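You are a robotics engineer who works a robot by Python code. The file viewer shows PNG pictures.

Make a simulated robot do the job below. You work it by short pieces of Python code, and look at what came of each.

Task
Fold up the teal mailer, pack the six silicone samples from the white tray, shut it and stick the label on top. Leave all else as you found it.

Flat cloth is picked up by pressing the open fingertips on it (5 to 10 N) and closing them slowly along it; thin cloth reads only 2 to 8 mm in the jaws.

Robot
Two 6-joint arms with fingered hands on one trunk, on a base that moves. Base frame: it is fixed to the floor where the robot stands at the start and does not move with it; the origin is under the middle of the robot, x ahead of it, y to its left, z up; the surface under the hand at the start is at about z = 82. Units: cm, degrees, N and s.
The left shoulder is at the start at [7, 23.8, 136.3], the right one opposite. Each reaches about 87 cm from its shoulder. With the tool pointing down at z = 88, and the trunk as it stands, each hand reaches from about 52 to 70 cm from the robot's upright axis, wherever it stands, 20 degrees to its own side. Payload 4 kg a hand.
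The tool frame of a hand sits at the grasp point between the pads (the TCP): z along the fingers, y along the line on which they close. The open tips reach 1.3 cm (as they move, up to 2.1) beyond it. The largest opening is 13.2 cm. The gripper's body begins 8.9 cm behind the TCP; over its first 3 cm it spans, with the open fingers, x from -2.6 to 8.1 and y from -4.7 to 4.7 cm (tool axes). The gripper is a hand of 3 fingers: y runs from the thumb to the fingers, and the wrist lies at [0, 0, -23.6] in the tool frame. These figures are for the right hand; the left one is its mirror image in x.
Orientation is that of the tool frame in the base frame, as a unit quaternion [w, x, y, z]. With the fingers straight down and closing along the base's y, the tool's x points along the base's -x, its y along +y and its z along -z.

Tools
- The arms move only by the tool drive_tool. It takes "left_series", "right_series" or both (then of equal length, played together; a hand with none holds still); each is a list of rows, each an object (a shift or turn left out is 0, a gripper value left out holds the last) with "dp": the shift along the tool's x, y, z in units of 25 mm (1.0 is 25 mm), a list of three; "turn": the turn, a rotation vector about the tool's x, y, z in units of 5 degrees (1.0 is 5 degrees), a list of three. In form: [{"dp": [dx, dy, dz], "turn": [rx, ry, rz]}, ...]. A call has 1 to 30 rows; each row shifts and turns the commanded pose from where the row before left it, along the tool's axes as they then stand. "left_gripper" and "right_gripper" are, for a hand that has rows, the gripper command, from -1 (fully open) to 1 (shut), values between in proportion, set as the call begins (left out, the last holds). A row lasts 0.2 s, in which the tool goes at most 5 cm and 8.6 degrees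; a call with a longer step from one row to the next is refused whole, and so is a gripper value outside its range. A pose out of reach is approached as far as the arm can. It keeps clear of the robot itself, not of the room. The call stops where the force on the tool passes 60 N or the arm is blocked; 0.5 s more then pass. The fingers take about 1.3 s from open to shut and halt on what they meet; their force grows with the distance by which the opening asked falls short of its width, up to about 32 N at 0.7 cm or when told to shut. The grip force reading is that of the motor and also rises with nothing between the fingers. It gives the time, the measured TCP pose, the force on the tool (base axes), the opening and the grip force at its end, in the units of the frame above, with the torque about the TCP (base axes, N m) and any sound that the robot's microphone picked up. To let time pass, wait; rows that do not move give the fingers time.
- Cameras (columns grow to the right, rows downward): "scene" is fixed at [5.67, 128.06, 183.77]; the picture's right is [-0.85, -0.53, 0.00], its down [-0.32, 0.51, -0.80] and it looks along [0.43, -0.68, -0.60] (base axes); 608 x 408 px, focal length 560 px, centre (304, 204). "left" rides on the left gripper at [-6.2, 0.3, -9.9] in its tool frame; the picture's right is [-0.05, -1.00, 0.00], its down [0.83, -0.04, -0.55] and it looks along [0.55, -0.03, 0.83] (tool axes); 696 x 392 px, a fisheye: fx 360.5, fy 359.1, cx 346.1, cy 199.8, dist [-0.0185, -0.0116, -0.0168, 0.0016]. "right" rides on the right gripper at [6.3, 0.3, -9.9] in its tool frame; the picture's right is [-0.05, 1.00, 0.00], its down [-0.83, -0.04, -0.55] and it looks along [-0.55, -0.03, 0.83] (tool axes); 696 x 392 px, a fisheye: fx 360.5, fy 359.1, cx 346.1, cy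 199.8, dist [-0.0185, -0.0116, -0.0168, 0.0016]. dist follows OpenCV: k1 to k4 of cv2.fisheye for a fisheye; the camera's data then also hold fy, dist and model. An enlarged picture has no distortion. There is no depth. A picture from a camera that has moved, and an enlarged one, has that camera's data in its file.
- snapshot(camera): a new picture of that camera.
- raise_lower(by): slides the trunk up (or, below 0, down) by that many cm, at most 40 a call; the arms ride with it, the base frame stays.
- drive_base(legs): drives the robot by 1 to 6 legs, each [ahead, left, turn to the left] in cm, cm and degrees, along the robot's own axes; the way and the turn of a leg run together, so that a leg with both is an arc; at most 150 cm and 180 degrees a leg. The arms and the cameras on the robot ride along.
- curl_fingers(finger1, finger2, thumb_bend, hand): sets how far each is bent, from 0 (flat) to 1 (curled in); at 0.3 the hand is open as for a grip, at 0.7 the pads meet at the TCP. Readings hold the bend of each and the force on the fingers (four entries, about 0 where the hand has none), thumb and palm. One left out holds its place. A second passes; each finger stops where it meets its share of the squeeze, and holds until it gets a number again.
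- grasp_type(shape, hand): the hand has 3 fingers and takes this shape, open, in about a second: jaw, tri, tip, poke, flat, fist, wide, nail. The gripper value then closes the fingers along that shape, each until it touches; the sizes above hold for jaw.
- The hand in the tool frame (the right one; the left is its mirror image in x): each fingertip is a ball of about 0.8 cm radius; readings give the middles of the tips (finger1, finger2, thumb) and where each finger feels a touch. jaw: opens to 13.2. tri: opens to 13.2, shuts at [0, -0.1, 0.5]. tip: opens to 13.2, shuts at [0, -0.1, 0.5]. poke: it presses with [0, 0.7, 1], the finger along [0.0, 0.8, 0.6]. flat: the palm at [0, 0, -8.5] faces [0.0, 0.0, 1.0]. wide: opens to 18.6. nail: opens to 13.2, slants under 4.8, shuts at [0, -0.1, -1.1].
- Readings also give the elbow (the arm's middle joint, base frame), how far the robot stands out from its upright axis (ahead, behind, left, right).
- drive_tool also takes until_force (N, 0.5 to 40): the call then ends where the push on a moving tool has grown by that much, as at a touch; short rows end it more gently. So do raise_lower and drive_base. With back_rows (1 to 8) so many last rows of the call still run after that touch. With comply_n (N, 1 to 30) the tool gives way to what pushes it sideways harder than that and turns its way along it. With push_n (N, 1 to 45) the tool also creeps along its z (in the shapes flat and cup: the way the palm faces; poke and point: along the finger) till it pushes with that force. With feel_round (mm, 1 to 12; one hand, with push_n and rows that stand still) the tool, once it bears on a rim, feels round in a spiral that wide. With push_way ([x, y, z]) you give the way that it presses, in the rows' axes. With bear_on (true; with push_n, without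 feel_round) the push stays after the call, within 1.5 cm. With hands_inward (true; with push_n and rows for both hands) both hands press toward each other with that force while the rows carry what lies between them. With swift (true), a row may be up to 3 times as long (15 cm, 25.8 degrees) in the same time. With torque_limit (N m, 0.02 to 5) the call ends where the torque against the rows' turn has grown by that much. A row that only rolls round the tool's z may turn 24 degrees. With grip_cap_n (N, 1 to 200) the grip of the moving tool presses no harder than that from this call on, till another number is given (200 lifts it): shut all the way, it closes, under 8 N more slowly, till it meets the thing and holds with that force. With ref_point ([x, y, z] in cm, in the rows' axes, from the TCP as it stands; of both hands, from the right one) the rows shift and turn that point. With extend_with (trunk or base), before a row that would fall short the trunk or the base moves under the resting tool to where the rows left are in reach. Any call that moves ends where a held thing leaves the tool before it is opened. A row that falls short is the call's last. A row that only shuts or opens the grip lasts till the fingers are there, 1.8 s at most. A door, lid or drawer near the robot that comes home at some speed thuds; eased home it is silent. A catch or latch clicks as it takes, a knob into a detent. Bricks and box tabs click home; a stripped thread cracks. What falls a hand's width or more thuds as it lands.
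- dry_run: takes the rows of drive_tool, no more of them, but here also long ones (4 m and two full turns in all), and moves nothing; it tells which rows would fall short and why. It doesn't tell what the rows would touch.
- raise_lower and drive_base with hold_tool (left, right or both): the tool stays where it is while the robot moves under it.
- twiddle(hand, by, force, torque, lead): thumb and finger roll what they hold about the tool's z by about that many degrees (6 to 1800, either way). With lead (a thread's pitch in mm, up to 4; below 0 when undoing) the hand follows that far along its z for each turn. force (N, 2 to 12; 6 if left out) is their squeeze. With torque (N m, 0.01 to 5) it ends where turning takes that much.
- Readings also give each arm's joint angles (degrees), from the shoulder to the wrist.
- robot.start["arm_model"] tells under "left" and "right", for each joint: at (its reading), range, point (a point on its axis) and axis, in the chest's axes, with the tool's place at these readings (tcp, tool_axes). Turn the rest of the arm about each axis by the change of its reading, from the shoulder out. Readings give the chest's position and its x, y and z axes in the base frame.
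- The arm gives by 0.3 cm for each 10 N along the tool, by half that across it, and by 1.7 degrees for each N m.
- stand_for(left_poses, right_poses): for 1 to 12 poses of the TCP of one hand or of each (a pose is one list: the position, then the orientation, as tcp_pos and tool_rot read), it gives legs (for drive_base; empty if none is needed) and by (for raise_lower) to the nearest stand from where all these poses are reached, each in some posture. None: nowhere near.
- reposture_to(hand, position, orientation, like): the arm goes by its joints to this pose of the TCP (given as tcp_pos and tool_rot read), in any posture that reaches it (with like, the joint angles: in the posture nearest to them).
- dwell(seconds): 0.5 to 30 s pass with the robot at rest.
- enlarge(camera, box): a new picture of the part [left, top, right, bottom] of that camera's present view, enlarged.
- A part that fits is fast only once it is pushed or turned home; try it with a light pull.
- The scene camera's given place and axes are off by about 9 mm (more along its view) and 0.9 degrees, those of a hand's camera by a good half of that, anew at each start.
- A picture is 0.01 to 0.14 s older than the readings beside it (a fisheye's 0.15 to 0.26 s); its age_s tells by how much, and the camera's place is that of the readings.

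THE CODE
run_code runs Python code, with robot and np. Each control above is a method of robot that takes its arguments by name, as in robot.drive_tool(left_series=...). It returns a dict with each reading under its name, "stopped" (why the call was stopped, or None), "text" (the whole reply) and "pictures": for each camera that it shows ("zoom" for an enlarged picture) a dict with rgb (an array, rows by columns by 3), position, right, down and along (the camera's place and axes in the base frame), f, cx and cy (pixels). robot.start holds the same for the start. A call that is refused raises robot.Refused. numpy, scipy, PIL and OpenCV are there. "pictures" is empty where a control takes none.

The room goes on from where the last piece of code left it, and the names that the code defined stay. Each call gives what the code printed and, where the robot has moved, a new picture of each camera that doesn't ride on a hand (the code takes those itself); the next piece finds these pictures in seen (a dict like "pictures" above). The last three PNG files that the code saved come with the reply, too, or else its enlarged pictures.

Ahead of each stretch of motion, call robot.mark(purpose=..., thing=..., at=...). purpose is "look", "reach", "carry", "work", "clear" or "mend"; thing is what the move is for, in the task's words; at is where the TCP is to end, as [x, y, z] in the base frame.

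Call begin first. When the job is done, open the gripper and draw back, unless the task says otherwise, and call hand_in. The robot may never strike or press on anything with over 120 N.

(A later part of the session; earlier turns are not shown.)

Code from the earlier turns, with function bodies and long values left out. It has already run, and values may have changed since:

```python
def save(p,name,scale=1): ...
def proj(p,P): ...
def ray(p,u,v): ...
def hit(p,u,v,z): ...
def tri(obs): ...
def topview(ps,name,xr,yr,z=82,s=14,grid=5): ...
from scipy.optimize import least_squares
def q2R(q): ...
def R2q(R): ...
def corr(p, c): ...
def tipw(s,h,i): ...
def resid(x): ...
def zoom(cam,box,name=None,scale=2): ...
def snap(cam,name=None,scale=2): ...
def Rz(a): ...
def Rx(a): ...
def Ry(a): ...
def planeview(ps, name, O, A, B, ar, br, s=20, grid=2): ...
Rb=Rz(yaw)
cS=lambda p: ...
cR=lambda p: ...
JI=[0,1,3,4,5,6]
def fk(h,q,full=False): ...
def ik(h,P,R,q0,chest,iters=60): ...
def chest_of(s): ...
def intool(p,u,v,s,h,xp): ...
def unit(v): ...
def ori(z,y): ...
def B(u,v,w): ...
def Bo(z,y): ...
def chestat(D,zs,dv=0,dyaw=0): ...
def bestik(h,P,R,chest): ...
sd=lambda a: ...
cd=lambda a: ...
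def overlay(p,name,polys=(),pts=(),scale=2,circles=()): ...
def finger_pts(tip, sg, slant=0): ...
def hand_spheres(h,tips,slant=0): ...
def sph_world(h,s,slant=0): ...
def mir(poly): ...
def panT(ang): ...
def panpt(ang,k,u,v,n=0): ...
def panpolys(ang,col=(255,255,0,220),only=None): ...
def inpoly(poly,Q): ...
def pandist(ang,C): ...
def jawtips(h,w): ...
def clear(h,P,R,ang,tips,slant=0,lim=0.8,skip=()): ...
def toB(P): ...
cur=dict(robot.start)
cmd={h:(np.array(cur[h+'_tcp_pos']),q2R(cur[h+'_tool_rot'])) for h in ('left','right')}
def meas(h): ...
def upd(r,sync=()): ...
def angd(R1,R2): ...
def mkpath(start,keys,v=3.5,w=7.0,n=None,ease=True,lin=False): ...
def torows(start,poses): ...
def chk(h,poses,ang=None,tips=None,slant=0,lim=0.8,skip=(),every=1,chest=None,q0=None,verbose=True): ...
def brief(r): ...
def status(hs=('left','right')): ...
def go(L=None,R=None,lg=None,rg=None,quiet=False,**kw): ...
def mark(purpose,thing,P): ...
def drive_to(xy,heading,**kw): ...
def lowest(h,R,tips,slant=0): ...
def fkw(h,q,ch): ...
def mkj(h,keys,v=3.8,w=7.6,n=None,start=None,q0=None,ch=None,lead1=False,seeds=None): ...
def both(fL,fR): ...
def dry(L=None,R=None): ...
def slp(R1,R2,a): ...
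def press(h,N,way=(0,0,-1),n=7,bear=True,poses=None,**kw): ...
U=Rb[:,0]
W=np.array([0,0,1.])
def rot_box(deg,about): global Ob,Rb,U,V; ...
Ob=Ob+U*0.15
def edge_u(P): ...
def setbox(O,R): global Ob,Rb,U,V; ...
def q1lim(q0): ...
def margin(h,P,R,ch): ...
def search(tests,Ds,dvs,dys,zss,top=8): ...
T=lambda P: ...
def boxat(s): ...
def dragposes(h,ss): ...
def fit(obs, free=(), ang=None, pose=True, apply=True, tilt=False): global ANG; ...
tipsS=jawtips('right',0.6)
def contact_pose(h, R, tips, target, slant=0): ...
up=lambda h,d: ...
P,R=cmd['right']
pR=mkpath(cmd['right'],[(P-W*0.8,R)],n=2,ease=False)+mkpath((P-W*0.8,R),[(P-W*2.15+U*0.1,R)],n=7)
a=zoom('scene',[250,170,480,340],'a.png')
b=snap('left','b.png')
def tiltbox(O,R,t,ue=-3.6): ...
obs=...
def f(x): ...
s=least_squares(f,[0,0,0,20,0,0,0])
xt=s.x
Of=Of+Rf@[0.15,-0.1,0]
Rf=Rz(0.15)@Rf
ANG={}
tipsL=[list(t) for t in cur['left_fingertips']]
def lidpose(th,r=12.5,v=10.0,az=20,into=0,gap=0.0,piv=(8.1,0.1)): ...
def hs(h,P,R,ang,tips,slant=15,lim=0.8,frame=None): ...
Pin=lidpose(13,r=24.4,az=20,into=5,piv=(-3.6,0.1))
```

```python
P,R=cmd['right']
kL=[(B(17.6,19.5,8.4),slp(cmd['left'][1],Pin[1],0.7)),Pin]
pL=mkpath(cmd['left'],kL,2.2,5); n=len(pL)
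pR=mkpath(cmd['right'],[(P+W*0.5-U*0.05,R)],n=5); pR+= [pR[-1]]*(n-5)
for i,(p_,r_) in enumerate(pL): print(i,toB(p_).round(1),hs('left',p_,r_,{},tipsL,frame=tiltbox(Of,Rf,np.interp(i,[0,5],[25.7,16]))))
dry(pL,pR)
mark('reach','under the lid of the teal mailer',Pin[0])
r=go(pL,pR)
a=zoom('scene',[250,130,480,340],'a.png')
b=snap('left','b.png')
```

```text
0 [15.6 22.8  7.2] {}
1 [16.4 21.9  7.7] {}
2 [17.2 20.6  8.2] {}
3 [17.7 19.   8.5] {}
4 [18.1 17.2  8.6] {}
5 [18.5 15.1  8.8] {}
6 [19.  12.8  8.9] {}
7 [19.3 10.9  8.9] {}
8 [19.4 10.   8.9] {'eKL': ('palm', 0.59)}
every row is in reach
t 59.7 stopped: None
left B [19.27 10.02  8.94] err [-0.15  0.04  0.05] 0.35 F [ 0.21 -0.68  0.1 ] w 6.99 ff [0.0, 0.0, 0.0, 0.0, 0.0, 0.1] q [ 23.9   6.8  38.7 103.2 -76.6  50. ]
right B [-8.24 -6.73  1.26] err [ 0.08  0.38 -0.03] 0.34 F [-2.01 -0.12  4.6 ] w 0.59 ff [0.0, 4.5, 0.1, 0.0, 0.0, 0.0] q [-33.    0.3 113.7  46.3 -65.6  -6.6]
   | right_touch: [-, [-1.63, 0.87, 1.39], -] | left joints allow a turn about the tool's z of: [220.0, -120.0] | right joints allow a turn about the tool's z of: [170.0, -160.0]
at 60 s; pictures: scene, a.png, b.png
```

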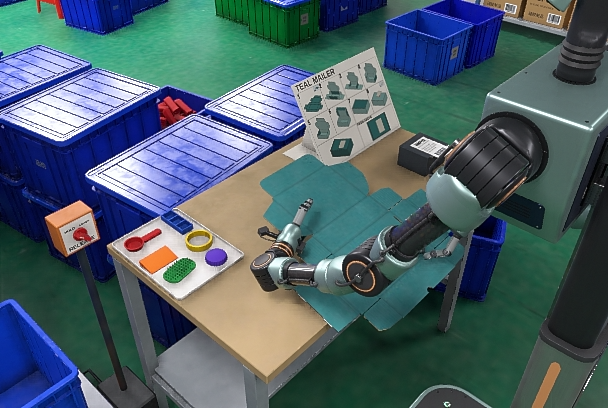

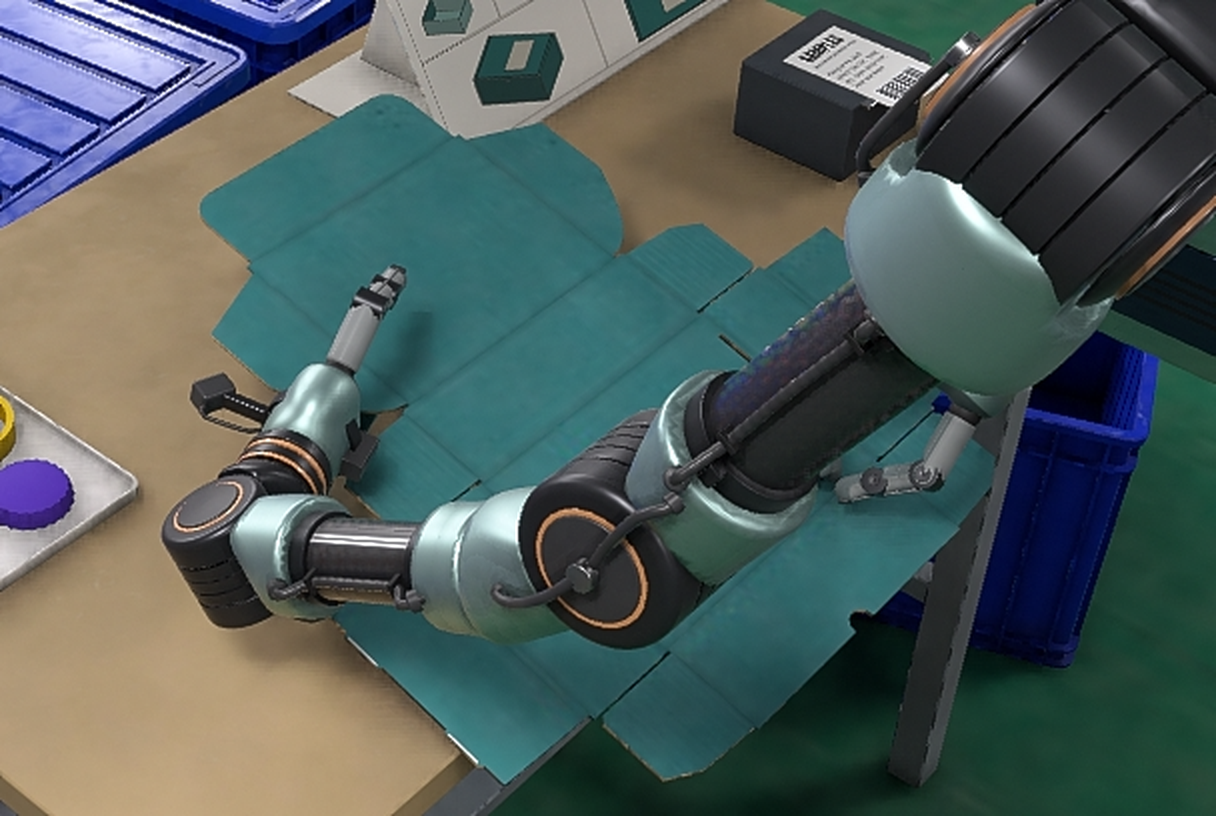

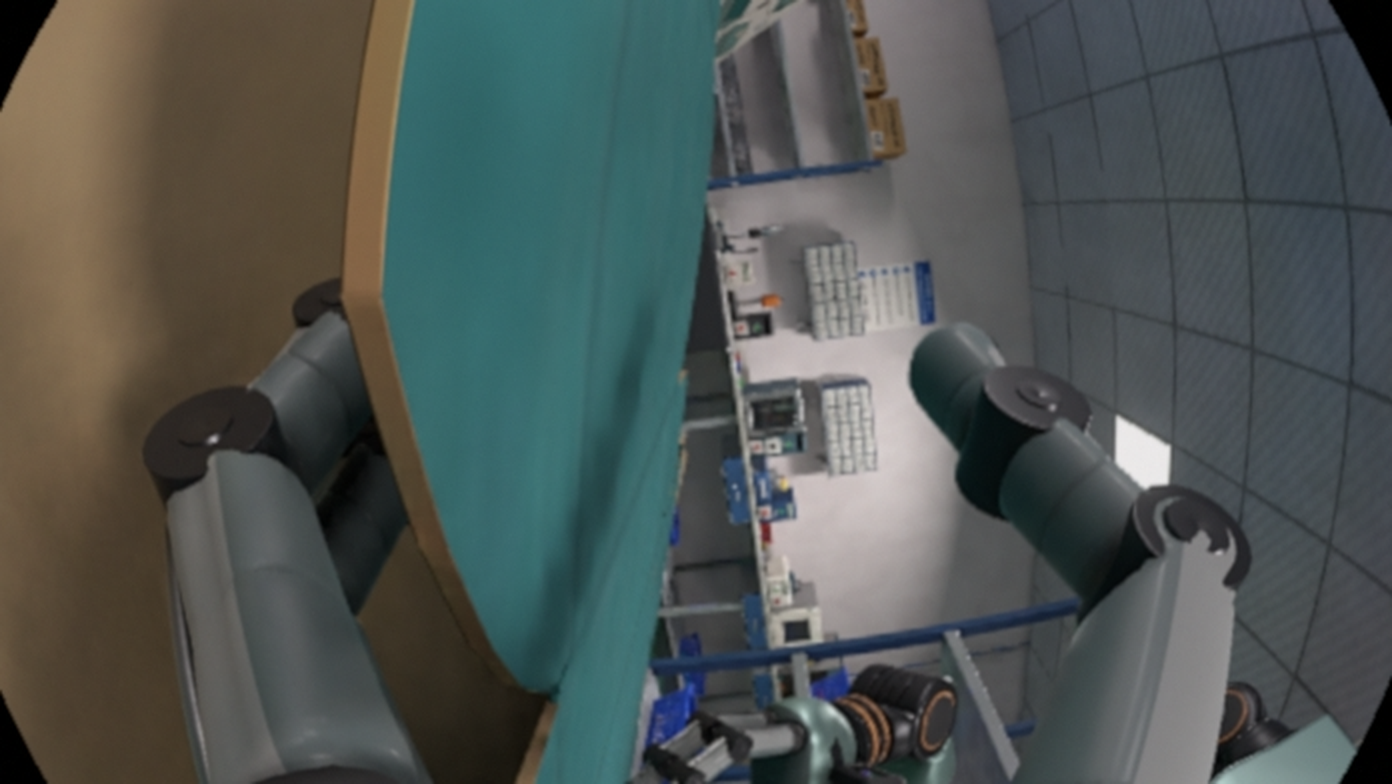

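```python
P,R=cmd['right']; RhR=Bo([.34,.65,-.68],[1,0,0])
Ph,nm=contact_pose('right',RhR,tipsS,B(0.8,-7,0.2),15)
kR=[(P+W*1.1,R),(P+W*2.6+U*3.5,slp(R,RhR,.5)),(Ph+W*1.9,RhR)]
pR=mkpath(cmd['right'],[kR[0]],n=4)+mkpath(kR[0],kR[1:],2.2)+mkpath(kR[2],[(Ph+W*0.15,RhR)],n=6)
for i,(p_,r_) in enumerate(pR): print(i,toB(p_).round(1),hs('right',p_,r_,{},tipsS,frame=tiltbox(Of,Rf,13)))
dry(R=pR)
mark('work','hold the base of the teal mailer down',Ph)
r=go(R=pR); status(['left'])
r=press('right',22,n=6); status(['left'])
a=zoom('scene',[250,130,480,340],'a.png')
c=snap('right'); overlay(c,'c.png',polys=panpolys({'K':25}))
```

```text
0 [-8.3 -7.1  1.5] {'base': ('f2tip', 0.31), 'F': ('f2tip', 0.78), 'table': ('f2tip', -0.17)}
1 [-8.3 -7.1  1.9] {'base': ('f2tip', 0.69), 'table': ('f2tip', 0.22)}
2 [-8.3 -7.1  2.2] {'table': ('f2tip', 0.61)}
3 [-8.3 -7.1  2.4] {'table': ('f2tip', 0.75)}
4 [-7.6 -7.2  2.9] {}
5 [-6.1 -7.2  3.6] {}
6 [-4.3 -7.   3.9] {}
7 [-2.5 -6.7  3.9] {}
8 [-1.1 -6.4  3.8] {}
9 [-0.4 -6.2  3.8] {}
10 [-0.4 -6.2  3.6] {'base': ('f2tip', 0.66)}
11 [-0.4 -6.2  3.3] {'base': ('f2tip', 0.33)}
12 [-0.4 -6.2  2.9] {'base': ('f2tip', -0.05)}
13 [-0.4 -6.2  2.5] {'base': ('f2tip', -0.44)}
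14 [-0.4 -6.2  2.2] {'base': ('f2tip', -0.73), 'table': ('f2tip', 0.59)}
15 [-0.4 -6.2  2. ] {'base': ('f2tip', -0.87), 'table': ('f2tip', 0.45)}
every row is in reach
t 63.2 stopped: None
right B [-0.05 -6.2   2.55] err [0.35 0.   0.5 ] 0.94 F [-0.45 -0.38 12.3 ] w 0.59 ff [0.0, 11.7, 0.0, 0.0, 0.0, 0.0] q [-20.9  -2.2 107.9  42.7 -67.6  -3.1]
   | left_touch: [[-1.21, 4.05, -6.04], [1.16, 3.88, 0.28], -] | right_touch: [-, [-1.53, 0.88, 1.39], -] | right joints allow a turn about the tool's z of: [170.0, -170.0]
t 63.2 stopped: None
left B [19.19 10.01  8.81] err [-0.23  0.04 -0.08] 0.18 F [-0.41 -0.57 -2.8 ] w 7.01 ff [1.3, 1.9, 0.0, 0.0, 0.0, 0.0] q [ 23.8   6.8  38.5 103.3 -76.7  49.9]
   | left_touch: [[-1.21, 4.05, -6.04], [1.16, 3.88, 0.28], -] | right_touch: [-, [-1.53, 0.88, 1.39], -] | right joints allow a turn about the tool's z of: [170.0, -170.0]
t 64.7 stopped: None
right B [-0.02 -6.07  2.08] err [0.38 0.13 0.03] 1.41 F [-0.83 -0.54 21.  ] w 0.59 ff [0.0, 22.0, 0.0, 0.0, 0.0, 0.1] q [-20.7  -2.1 106.6  43.3 -66.3  -4.3]
   | left_mean force: [-0.85, -0.91, -4.06] | left_touch: [[-1.07, 3.96, -5.96], [1.36, 3.66, 0.29], -] | right_mean force: [-0.33, -0.7, 16.56] | right_still pressing with: 22 | right_touch: [-, [-1.64, 0.94, 1.39], -] | right joints allow a turn about the tool's z of: [170.0, -160.0]
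t 64.7 stopped: None
left B [19.17  9.99  8.85] err [-0.25  0.01 -0.04] 0.18 F [ 0.36 -0.96 -3.8 ] w 7.02 ff [0.5, 3.4, 0.1, 0.0, 0.1, 0.1] q [ 24.    6.7  38.2 103.3 -76.7  49.7]
   | left_mean force: [-0.85, -0.91, -4.06] | left_touch: [[-1.07, 3.96, -5.96], [1.36, 3.66, 0.29], -] | right_mean force: [-0.33, -0.7, 16.56] | right_still pressing with: 22 | right_touch: [-, [-1.64, 0.94, 1.39], -] | right joints allow a turn about the tool's z of: [170.0, -160.0]
at 65 s; pictures: scene, a.png, c.png
```

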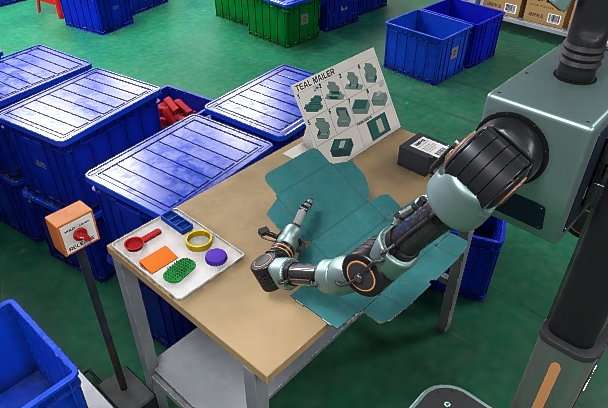

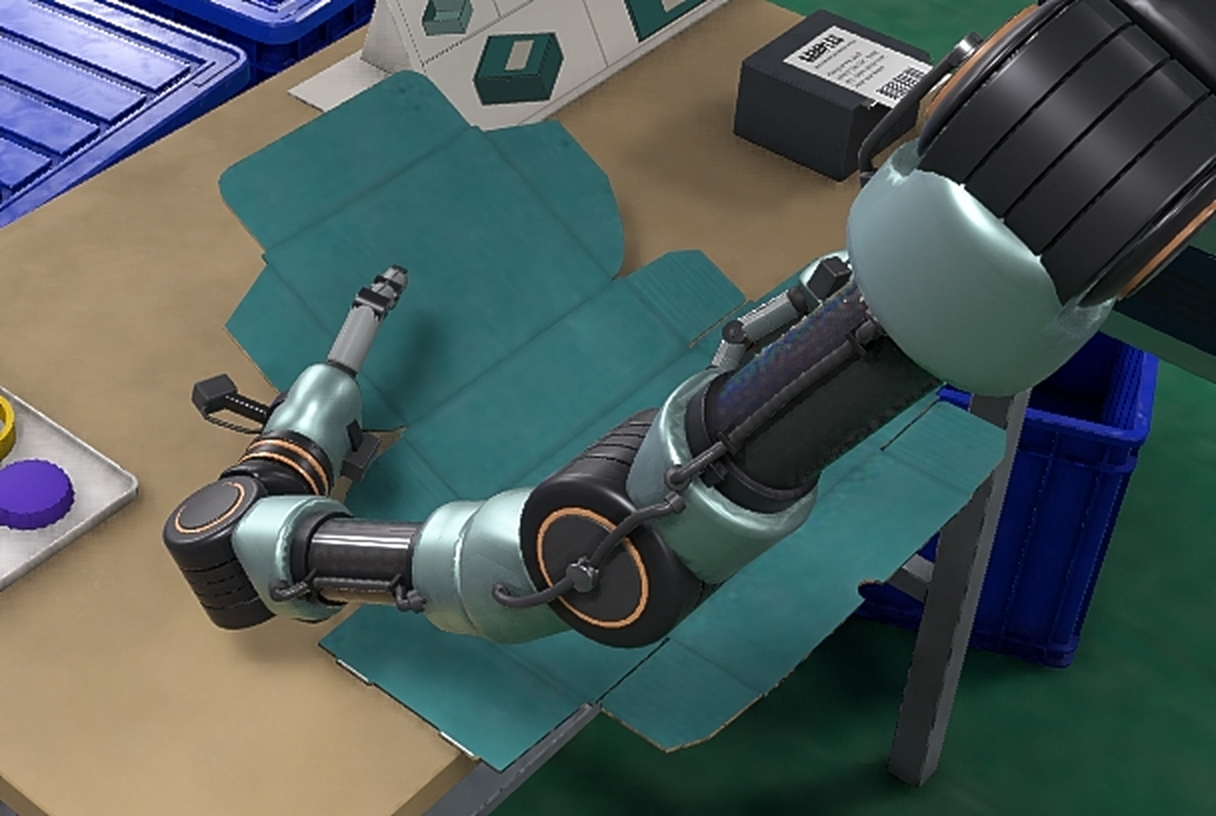

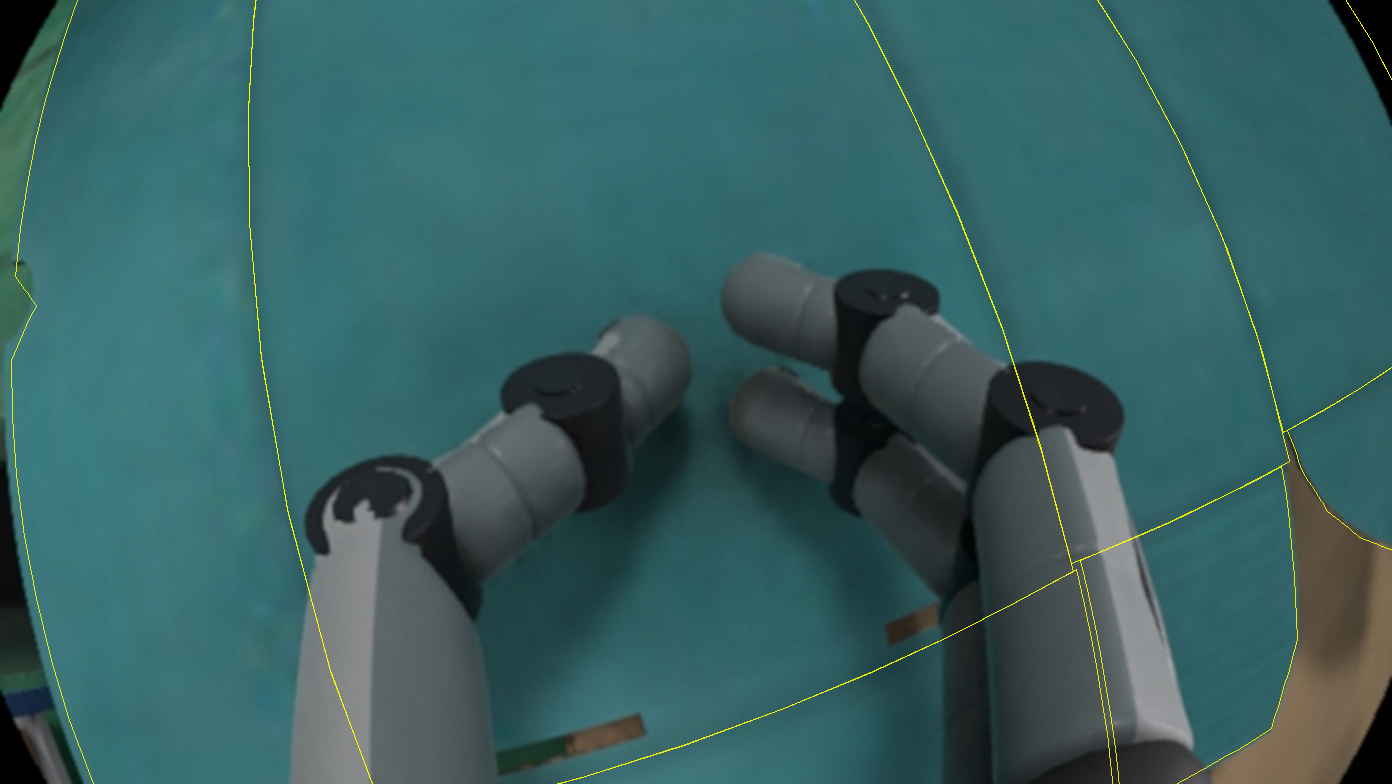

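```python
r=press('right',28,n=3,quiet=True)
def lp(th): return lidpose(th,r=np.interp(th,[25,35,70],[12.5,12.8,17]),v=10.2,az=np.interp(th,[25,60,100],[20,8,-15]),into=np.interp(th,[25,45],[4,-3]))
ths=[28,32,37,42,47,52,57,62,67,71,74,75]
keys=[lp(t) for t in ths]
pL=mkpath(cmd['left'],keys,2.0,7,lin=True)
chk('left',keys,[{'K':t} for t in ths],tipsL,15,every=2,lim=0.5); dry(pL)
mark('work','fold the back wall up',lp(110)[0])
r=go(pL); status(['right'])
a=zoom('scene',[250,100,500,340]); overlay(a,'a.png',polys=panpolys({'K':75}))
c=snap('right'); overlay(c,'c.png',polys=panpolys({'K':75}))
```

```text
l 0 [17.6 10.3  9. ] q [ 36.   7.  11. 108. -87.  20.]  jump 30 {'lid': ('f1tip', 0.01), 'flL': ('f1d', 0.11)}
l 1 [17.  10.4  9.7] q [ 36.   7.  11. 108. -90.  16.] IKFAIL 0.2  {'lid': ('f1tip', 0.01), 'flL': ('f1d', 0.13)}
l 2 [16.4 10.6 10.6] q [ 39.   7.   5. 107. -94.   9.] IKFAIL 0.6  {'lid': ('f1tip', 0.01), 'flL': ('f1d', 0.16)}
l 3 [15.9 10.7 11.6] q [ 41.   7.   4. 105. -98.   5.] IKFAIL 0.9  {'lid': ('f1tip', 0.01), 'flL': ('f1d', 0.19)}
l 4 [15.3 10.8 12.7] q [  41.    8.    6.  104. -100.    2.] IKFAIL 0.5  {'lid': ('f1tip', 0.01), 'flL': ('f1d', 0.21)}
l 5 [14.5 10.8 13.8] q [  45.    8.    2.  101. -102.   -6.] IKFAIL 1.3  {'lid': ('f1tip', 0.01), 'flL': ('f1d', 0.21)}
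l 6 [13.7 10.8 14.8] q [ 170.   16.    2.   75. -100. -172.] IKFAIL 109.3 jump 166 {'lid': ('f1tip', 0.01), 'flL': ('f1d', 0.21)}
l 7 [12.6 10.8 15.8] q [ 170.   31.    2.   81.  -35. -172.] IKFAIL 131.8 jump 65 {'lid': ('f1tip', 0.01), 'flL': ('f1d', 0.22)}
l 8 [11.5 10.8 16.7] q [ 170.   49.    2.   60. -112. -172.] IKFAIL 106.1 jump 77 {'lid': ('f1tip', 0.01), 'flL': ('f1d', 0.22)}
l 9 [10.5 10.8 17.2] q [ 170.   50.    2. -164. -115.  -56.] IKFAIL 118.5 jump 224 {'lid': ('f1tip', 0.01), 'flL': ('f1d', 0.23)}
l 10 [ 9.6 10.8 17.4] q [ 170.   31.    2. -164. -115.  -29.] IKFAIL 124.9 jump 27 {'lid': ('f1tip', 0.01), 'flL': ('f1d', 0.24)}
l 11 [ 9.3 10.8 17.4] q [ 170.   22.    2. -164. -115.   69.] IKFAIL 117.0 jump 99 {'lid': ('f1tip', 0.01), 'flL': ('f1d', 0.24)}
left min margin 0.0
left hand would fall short: row 5 (row 5: the arm is stretched; short by 0.5 cm and 3.0 degrees; another posture of the arm reaches the last pose; with extend_with the robot looks for a place from which the rows are in reach)
t 68.4 stopped: None
left B [ 9.35 10.66 17.37] err [ 0.08 -0.11 -0.02] 1.68 F [ 1.22  0.6  -1.1 ] w 6.99 ff [0.0, 1.6, 0.0, 0.0, 0.0, 0.1] q [ 14.3  11.2  68.  100.  -96.2   9.2]
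   | left_touch: [-, [1.21, 3.68, 0.34], -] | right_still pressing with: 28 | right_touch: [-, [-1.64, 0.9, 1.42], -] | left joints allow a turn about the tool's z of: [180.0, -160.0]
t 68.4 stopped: None
right B [-0.04 -5.96  2.05] err [-0.05  0.1  -0.01] 0.0 F [-1.63 -0.57 27.4 ] w 0.57 ff [0.0, 27.6, 0.1, 0.0, 0.1, 0.0] q [-20.8  -2.1 106.5  43.5 -66.   -4.6]
   | left_touch: [-, [1.21, 3.68, 0.34], -] | right_still pressing with: 28 | right_touch: [-, [-1.64, 0.9, 1.42], -] | left joints allow a turn about the tool's z of: [180.0, -160.0]
at 68 s; pictures: scene, a.png, c.png
```

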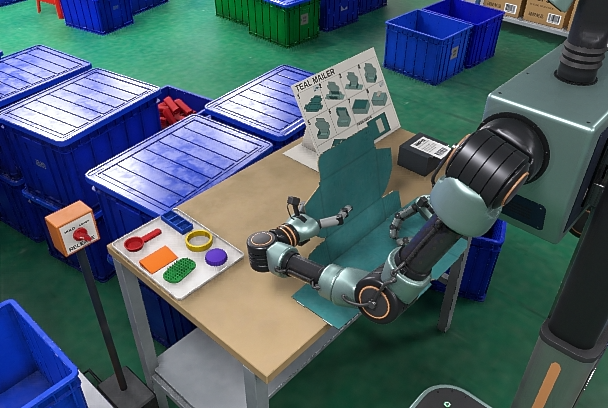

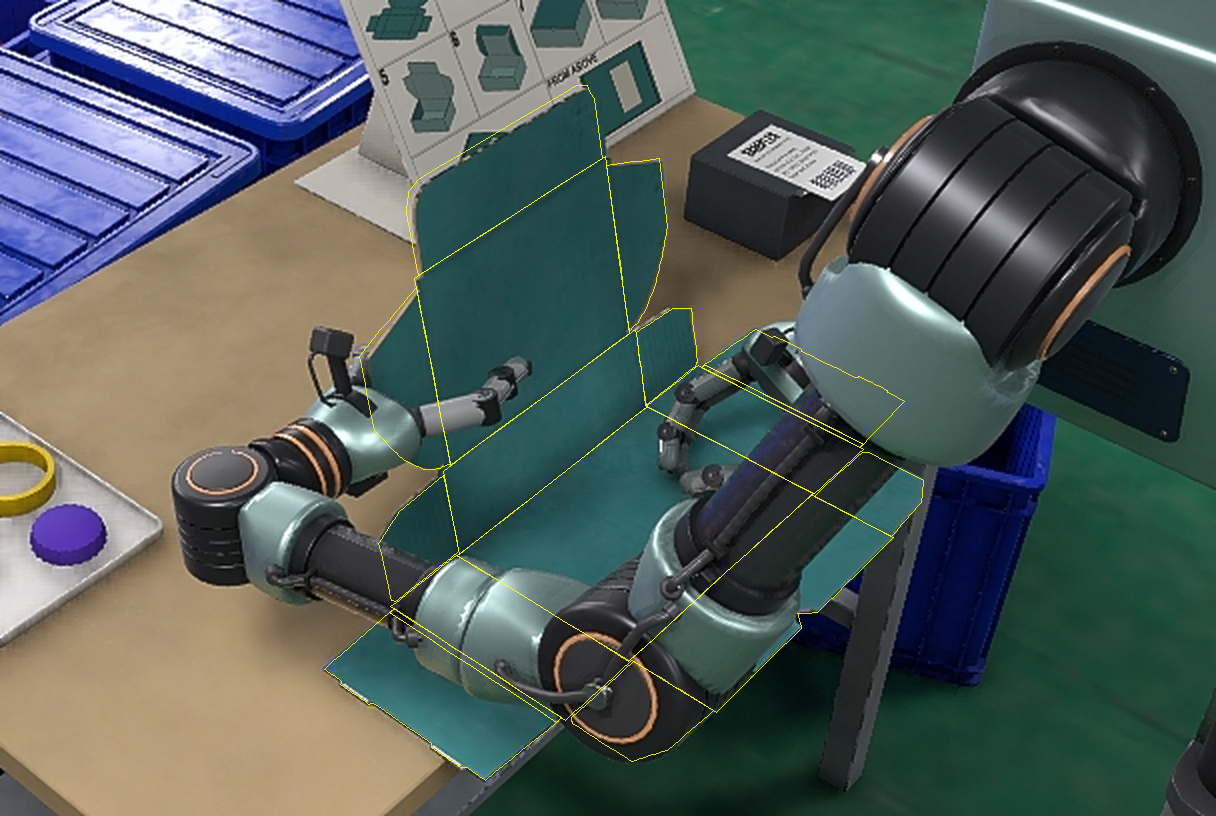

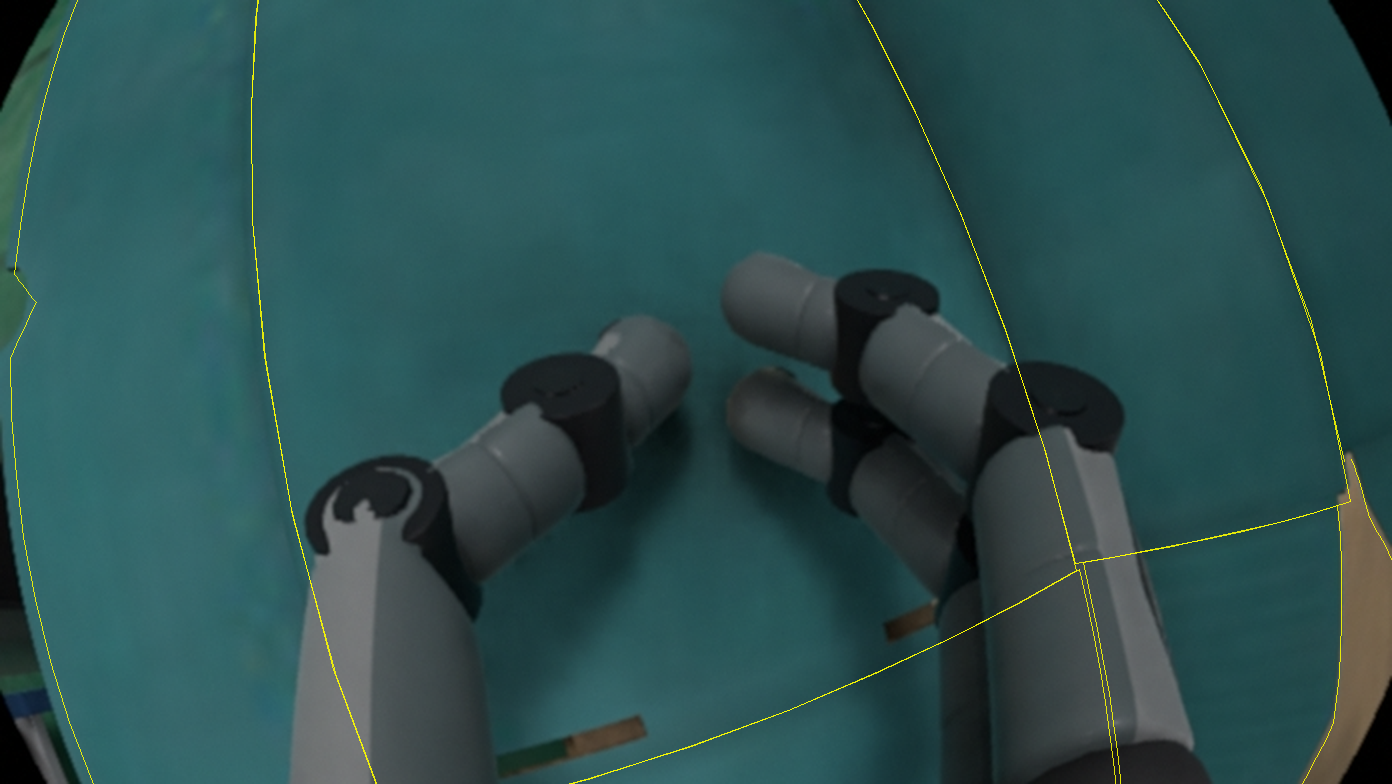

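```python
def dry(L=None,R=None):
    args={}
    n=max(len(p) for p in (L,R) if p is not None); k=int(np.ceil(n/30))
    for h,p in (('left',L),('right',R)):
        if p is not None:
            p=list(p)+[p[-1]]*(n-len(p)); args[h+'_series']=torows(cmd[h],p[::-1][::k][::-1])
    t=robot.dry_run(**args)['text']; ok=t.startswith('every row')
    if not ok: print('\n'.join(l for l in t.split('\n') if 'fingertips' not in l))
    return ok
cmd['left']=meas('left')
ths=[80,85,90,95,100,105,110]
keys=[lp(t) for t in ths]
pL=mkpath(cmd['left'],keys,2.0,7,lin=True)
chk('left',keys,[{'K':t} for t in ths],tipsL,15,every=2,lim=0.5)
pB=mkpath(keys[-1],[lp(t) for t in (105,100,95,90,85)],2.0,7,lin=True)
assert dry(pL+pB)
r=go(pL); 
a=zoom('scene',[250,100,500,340]); overlay(a,'a.png',polys=panpolys({'K':110}))
r=go(pB)
a=zoom('scene',[250,100,500,340]); overlay(a,'b.png',polys=panpolys({'K':90}))
```

```text
l 0 [ 7.8 10.8 17.5] q [ 13.  12.  72.  98. -97.   5.]   {'lid': ('f1tip', 0.01), 'flL': ('f1d', 0.26)}
l 2 [ 4.8 10.8 17.2] q [  6.  14.  84.  94. -94.   0.]   {'lid': ('f1tip', 0.01), 'flL': ('f1p', 0.2)}
l 4 [ 1.8 10.8 16.4] q [ -2.  15.  96.  90. -90.  -5.]   {'lid': ('f1tip', 0.01), 'flL': ('f1p', 0.09)}
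l 6 [-0.9 10.8 15.1] q [ -9.  17. 100.  91. -85. -17.]   {'lid': ('f1tip', 0.01), 'flL': ('f1p', 0.09)}
left min margin 18.0
t 71.2 stopped: None
left B [-0.91 10.63 14.89] err [ 0.   -0.12 -0.18] 0.42 F [0.39 1.38 0.1 ] w 7.0 ff [0.6, 0.6, 0.0, 0.0, 0.1, 0.0] q [ -9.3  16.6 101.2  90.7 -85.2 -16.8]
   | left_touch: [[-1.23, 2.34, -8.23], [1.22, 3.5, 0.59], -] | right_still pressing with: 28 | right_touch: [-, [-1.66, 1.06, 1.41], -] | left joints allow a turn about the tool's z of: [150.0, -190.0]
t 73.1 stopped: None
left B [ 6.39 10.78 17.49] err [0.14 0.01 0.1 ] 0.16 F [ 0.26  0.24 -0.4 ] w 7.0 ff [0.5, 0.3, 0.1, 0.1, 0.0, 0.1] q [  8.8  12.7  79.2  96.3 -95.8   3.2]
   | left_touch: [[-1.19, 2.72, -7.64], -, -] | right_still pressing with: 28 | right_touch: [-, [-1.56, 0.93, 1.42], -] | left joints allow a turn about the tool's z of: [170.0, -160.0]
at 73 s; pictures: scene, a.png, b.png
```

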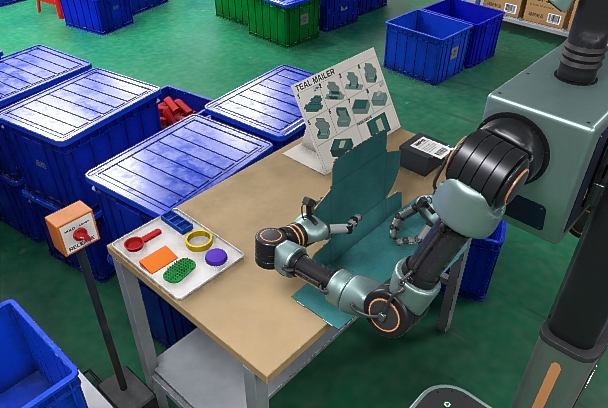

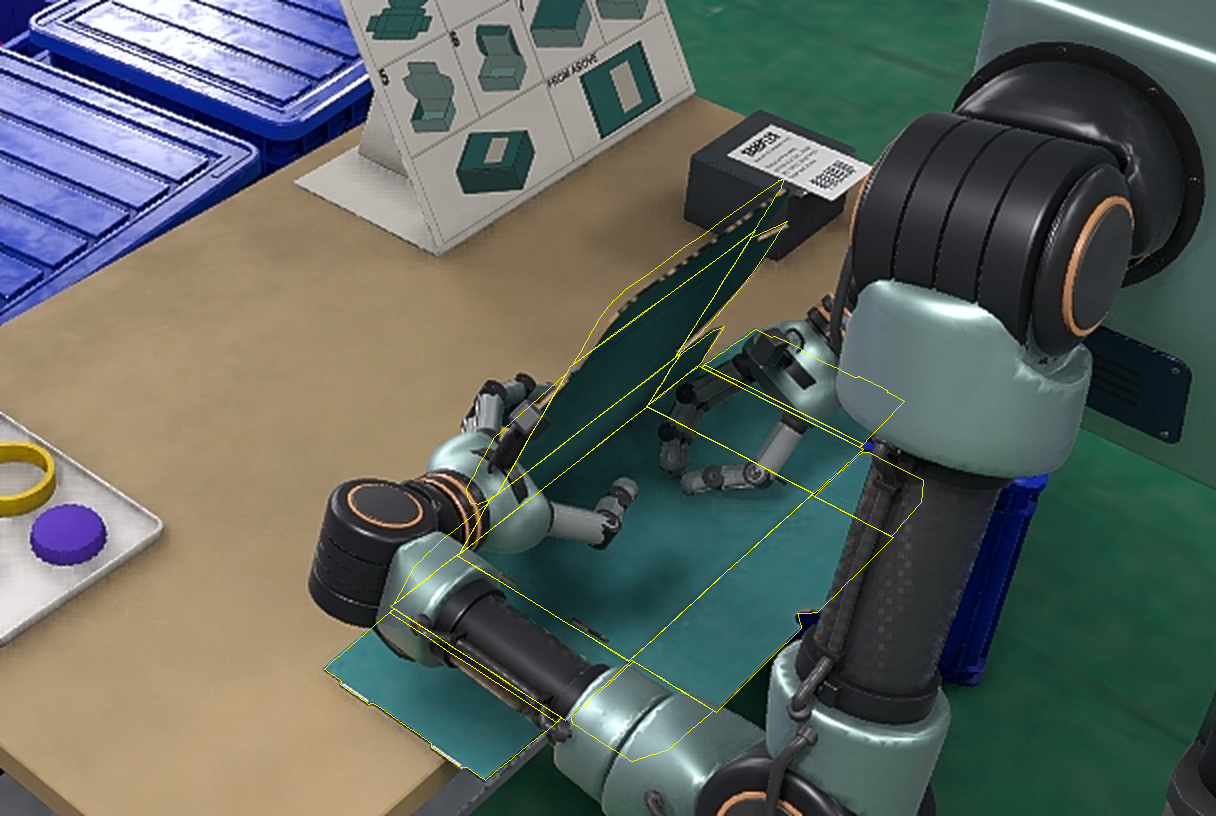

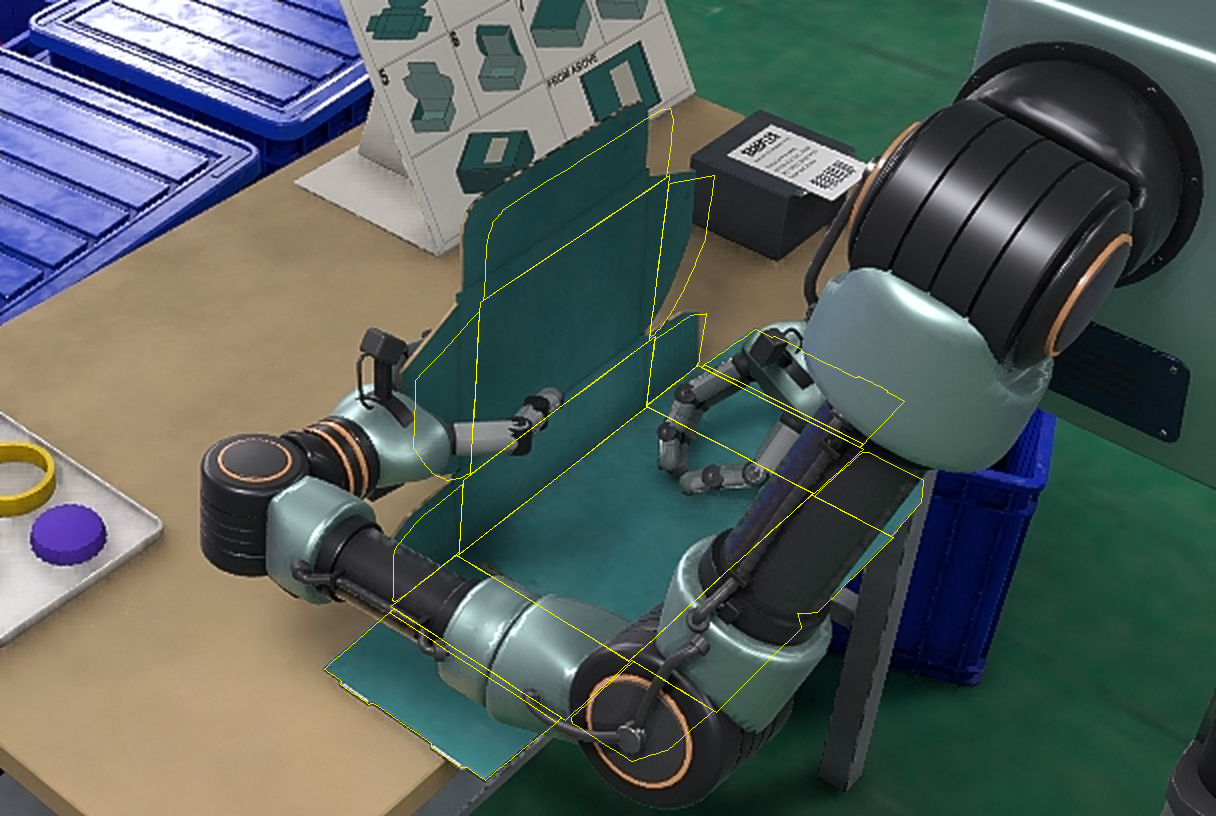

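```python
def lp2(th): return lidpose(th,r=np.interp(th,[55,85],[14.5,17]),v=10.2,az=np.interp(th,[55,85],[5,-6.4]),into=np.interp(th,[55,85],[4,-3]))
pB=mkpath(cmd['left'],[lp2(t) for t in (80,75,70,66)],2.0,7,lin=True)
assert dry(pB+[lp2(60),lp2(55)])
r=go(pB)
a=zoom('scene',[250,100,500,340]); overlay(a,'a.png',polys=panpolys({'K':66}))
b=snap('left','b.png')
```

```text
t 74.6 stopped: None
left B [11.35 10.41 15.58] err [ 0.07 -0.03  0.03] 0.36 F [ 0.6   1.31 -0.7 ] w 6.98 ff [0.1, 0.8, 0.1, 0.1, 0.0, 0.1] q [ 16.9  10.1  60.9  99.2 -93.6  12.2]
   | left_touch: [-, [0.96, 2.75, -7.69], -] | right_still pressing with: 28 | right_touch: [-, [-1.64, 0.93, 1.43], -] | left joints allow a turn about the tool's z of: [180.0, -160.0]
at 75 s; pictures: scene, a.png, b.png
```

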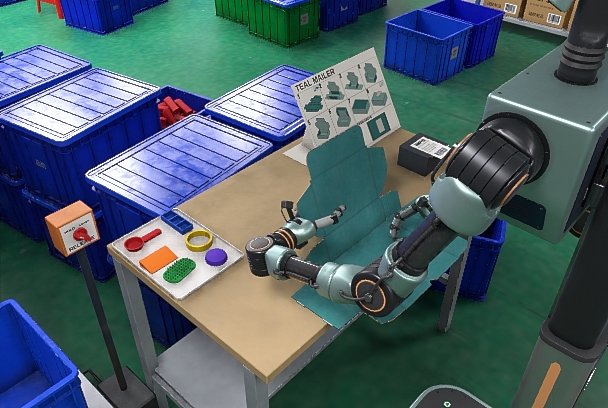

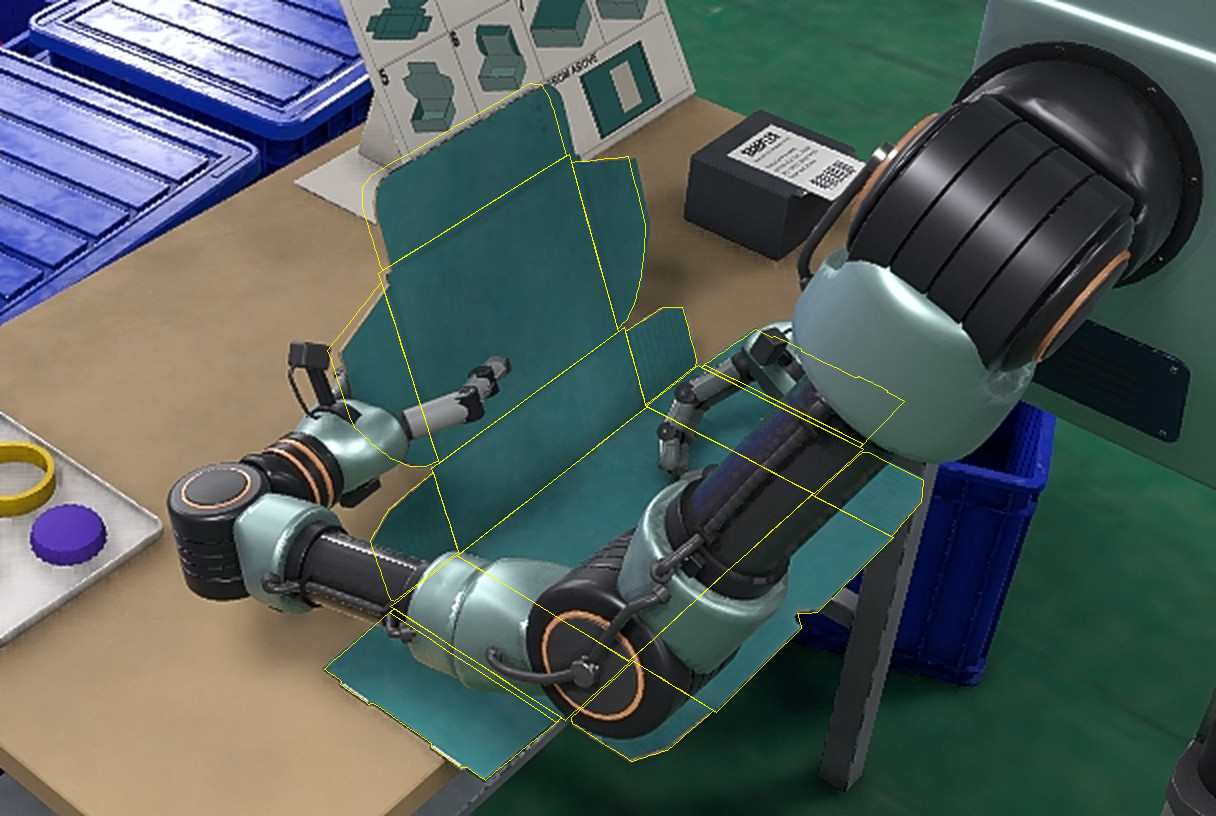

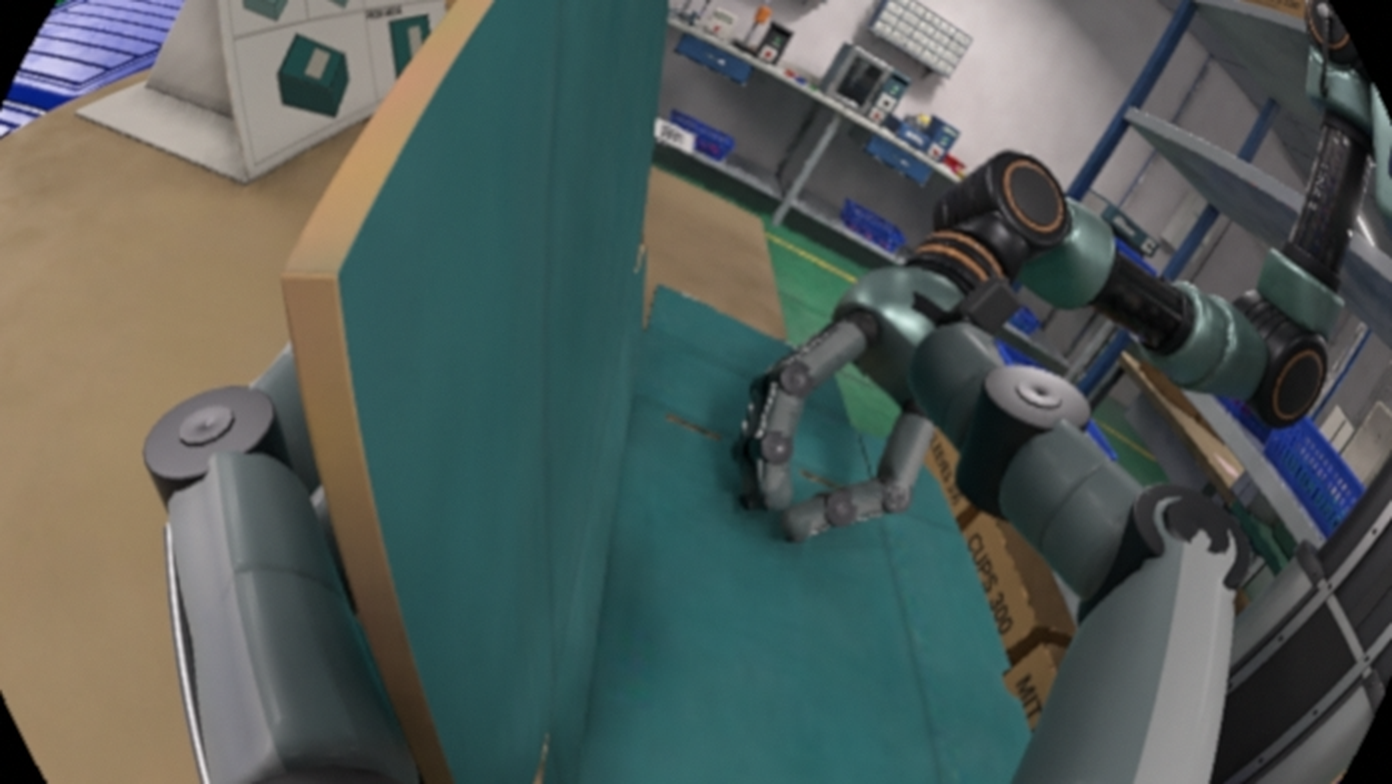

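```python
def lp3(th): return lidpose(th,r=np.interp(th,[40,66],[12.8,15.4]),v=10.2,az=np.interp(th,[40,66],[14,2]),into=np.interp(th,[45,66],[3,1.4]))
pB=mkpath(cmd['left'],[lp3(t) for t in (60,55,50,45)],2.0,7,lin=True)
assert dry(pB)
r=go(pB)
a=zoom('scene',[250,100,500,340]); overlay(a,'a.png',polys=panpolys({'K':45}))
b=snap('left','b.png')
```

```text
t 76.1 stopped: None
left B [15.24 10.31 11.92] err [ 0.14 -0.01  0.04] 0.5 F [-0.08 -0.11  0.9 ] w 7.01 ff [0.0, 0.0, 0.0, 0.0, 0.1, 0.1] q [ 24.6   7.9  37.7 104.9 -89.9  18.7]
   | right_still pressing with: 28 | right_touch: [-, [-1.64, 0.94, 1.34], -] | left joints allow a turn about the tool's z of: [190.0, -150.0]
at 76 s; pictures: scene, a.png, b.png
```

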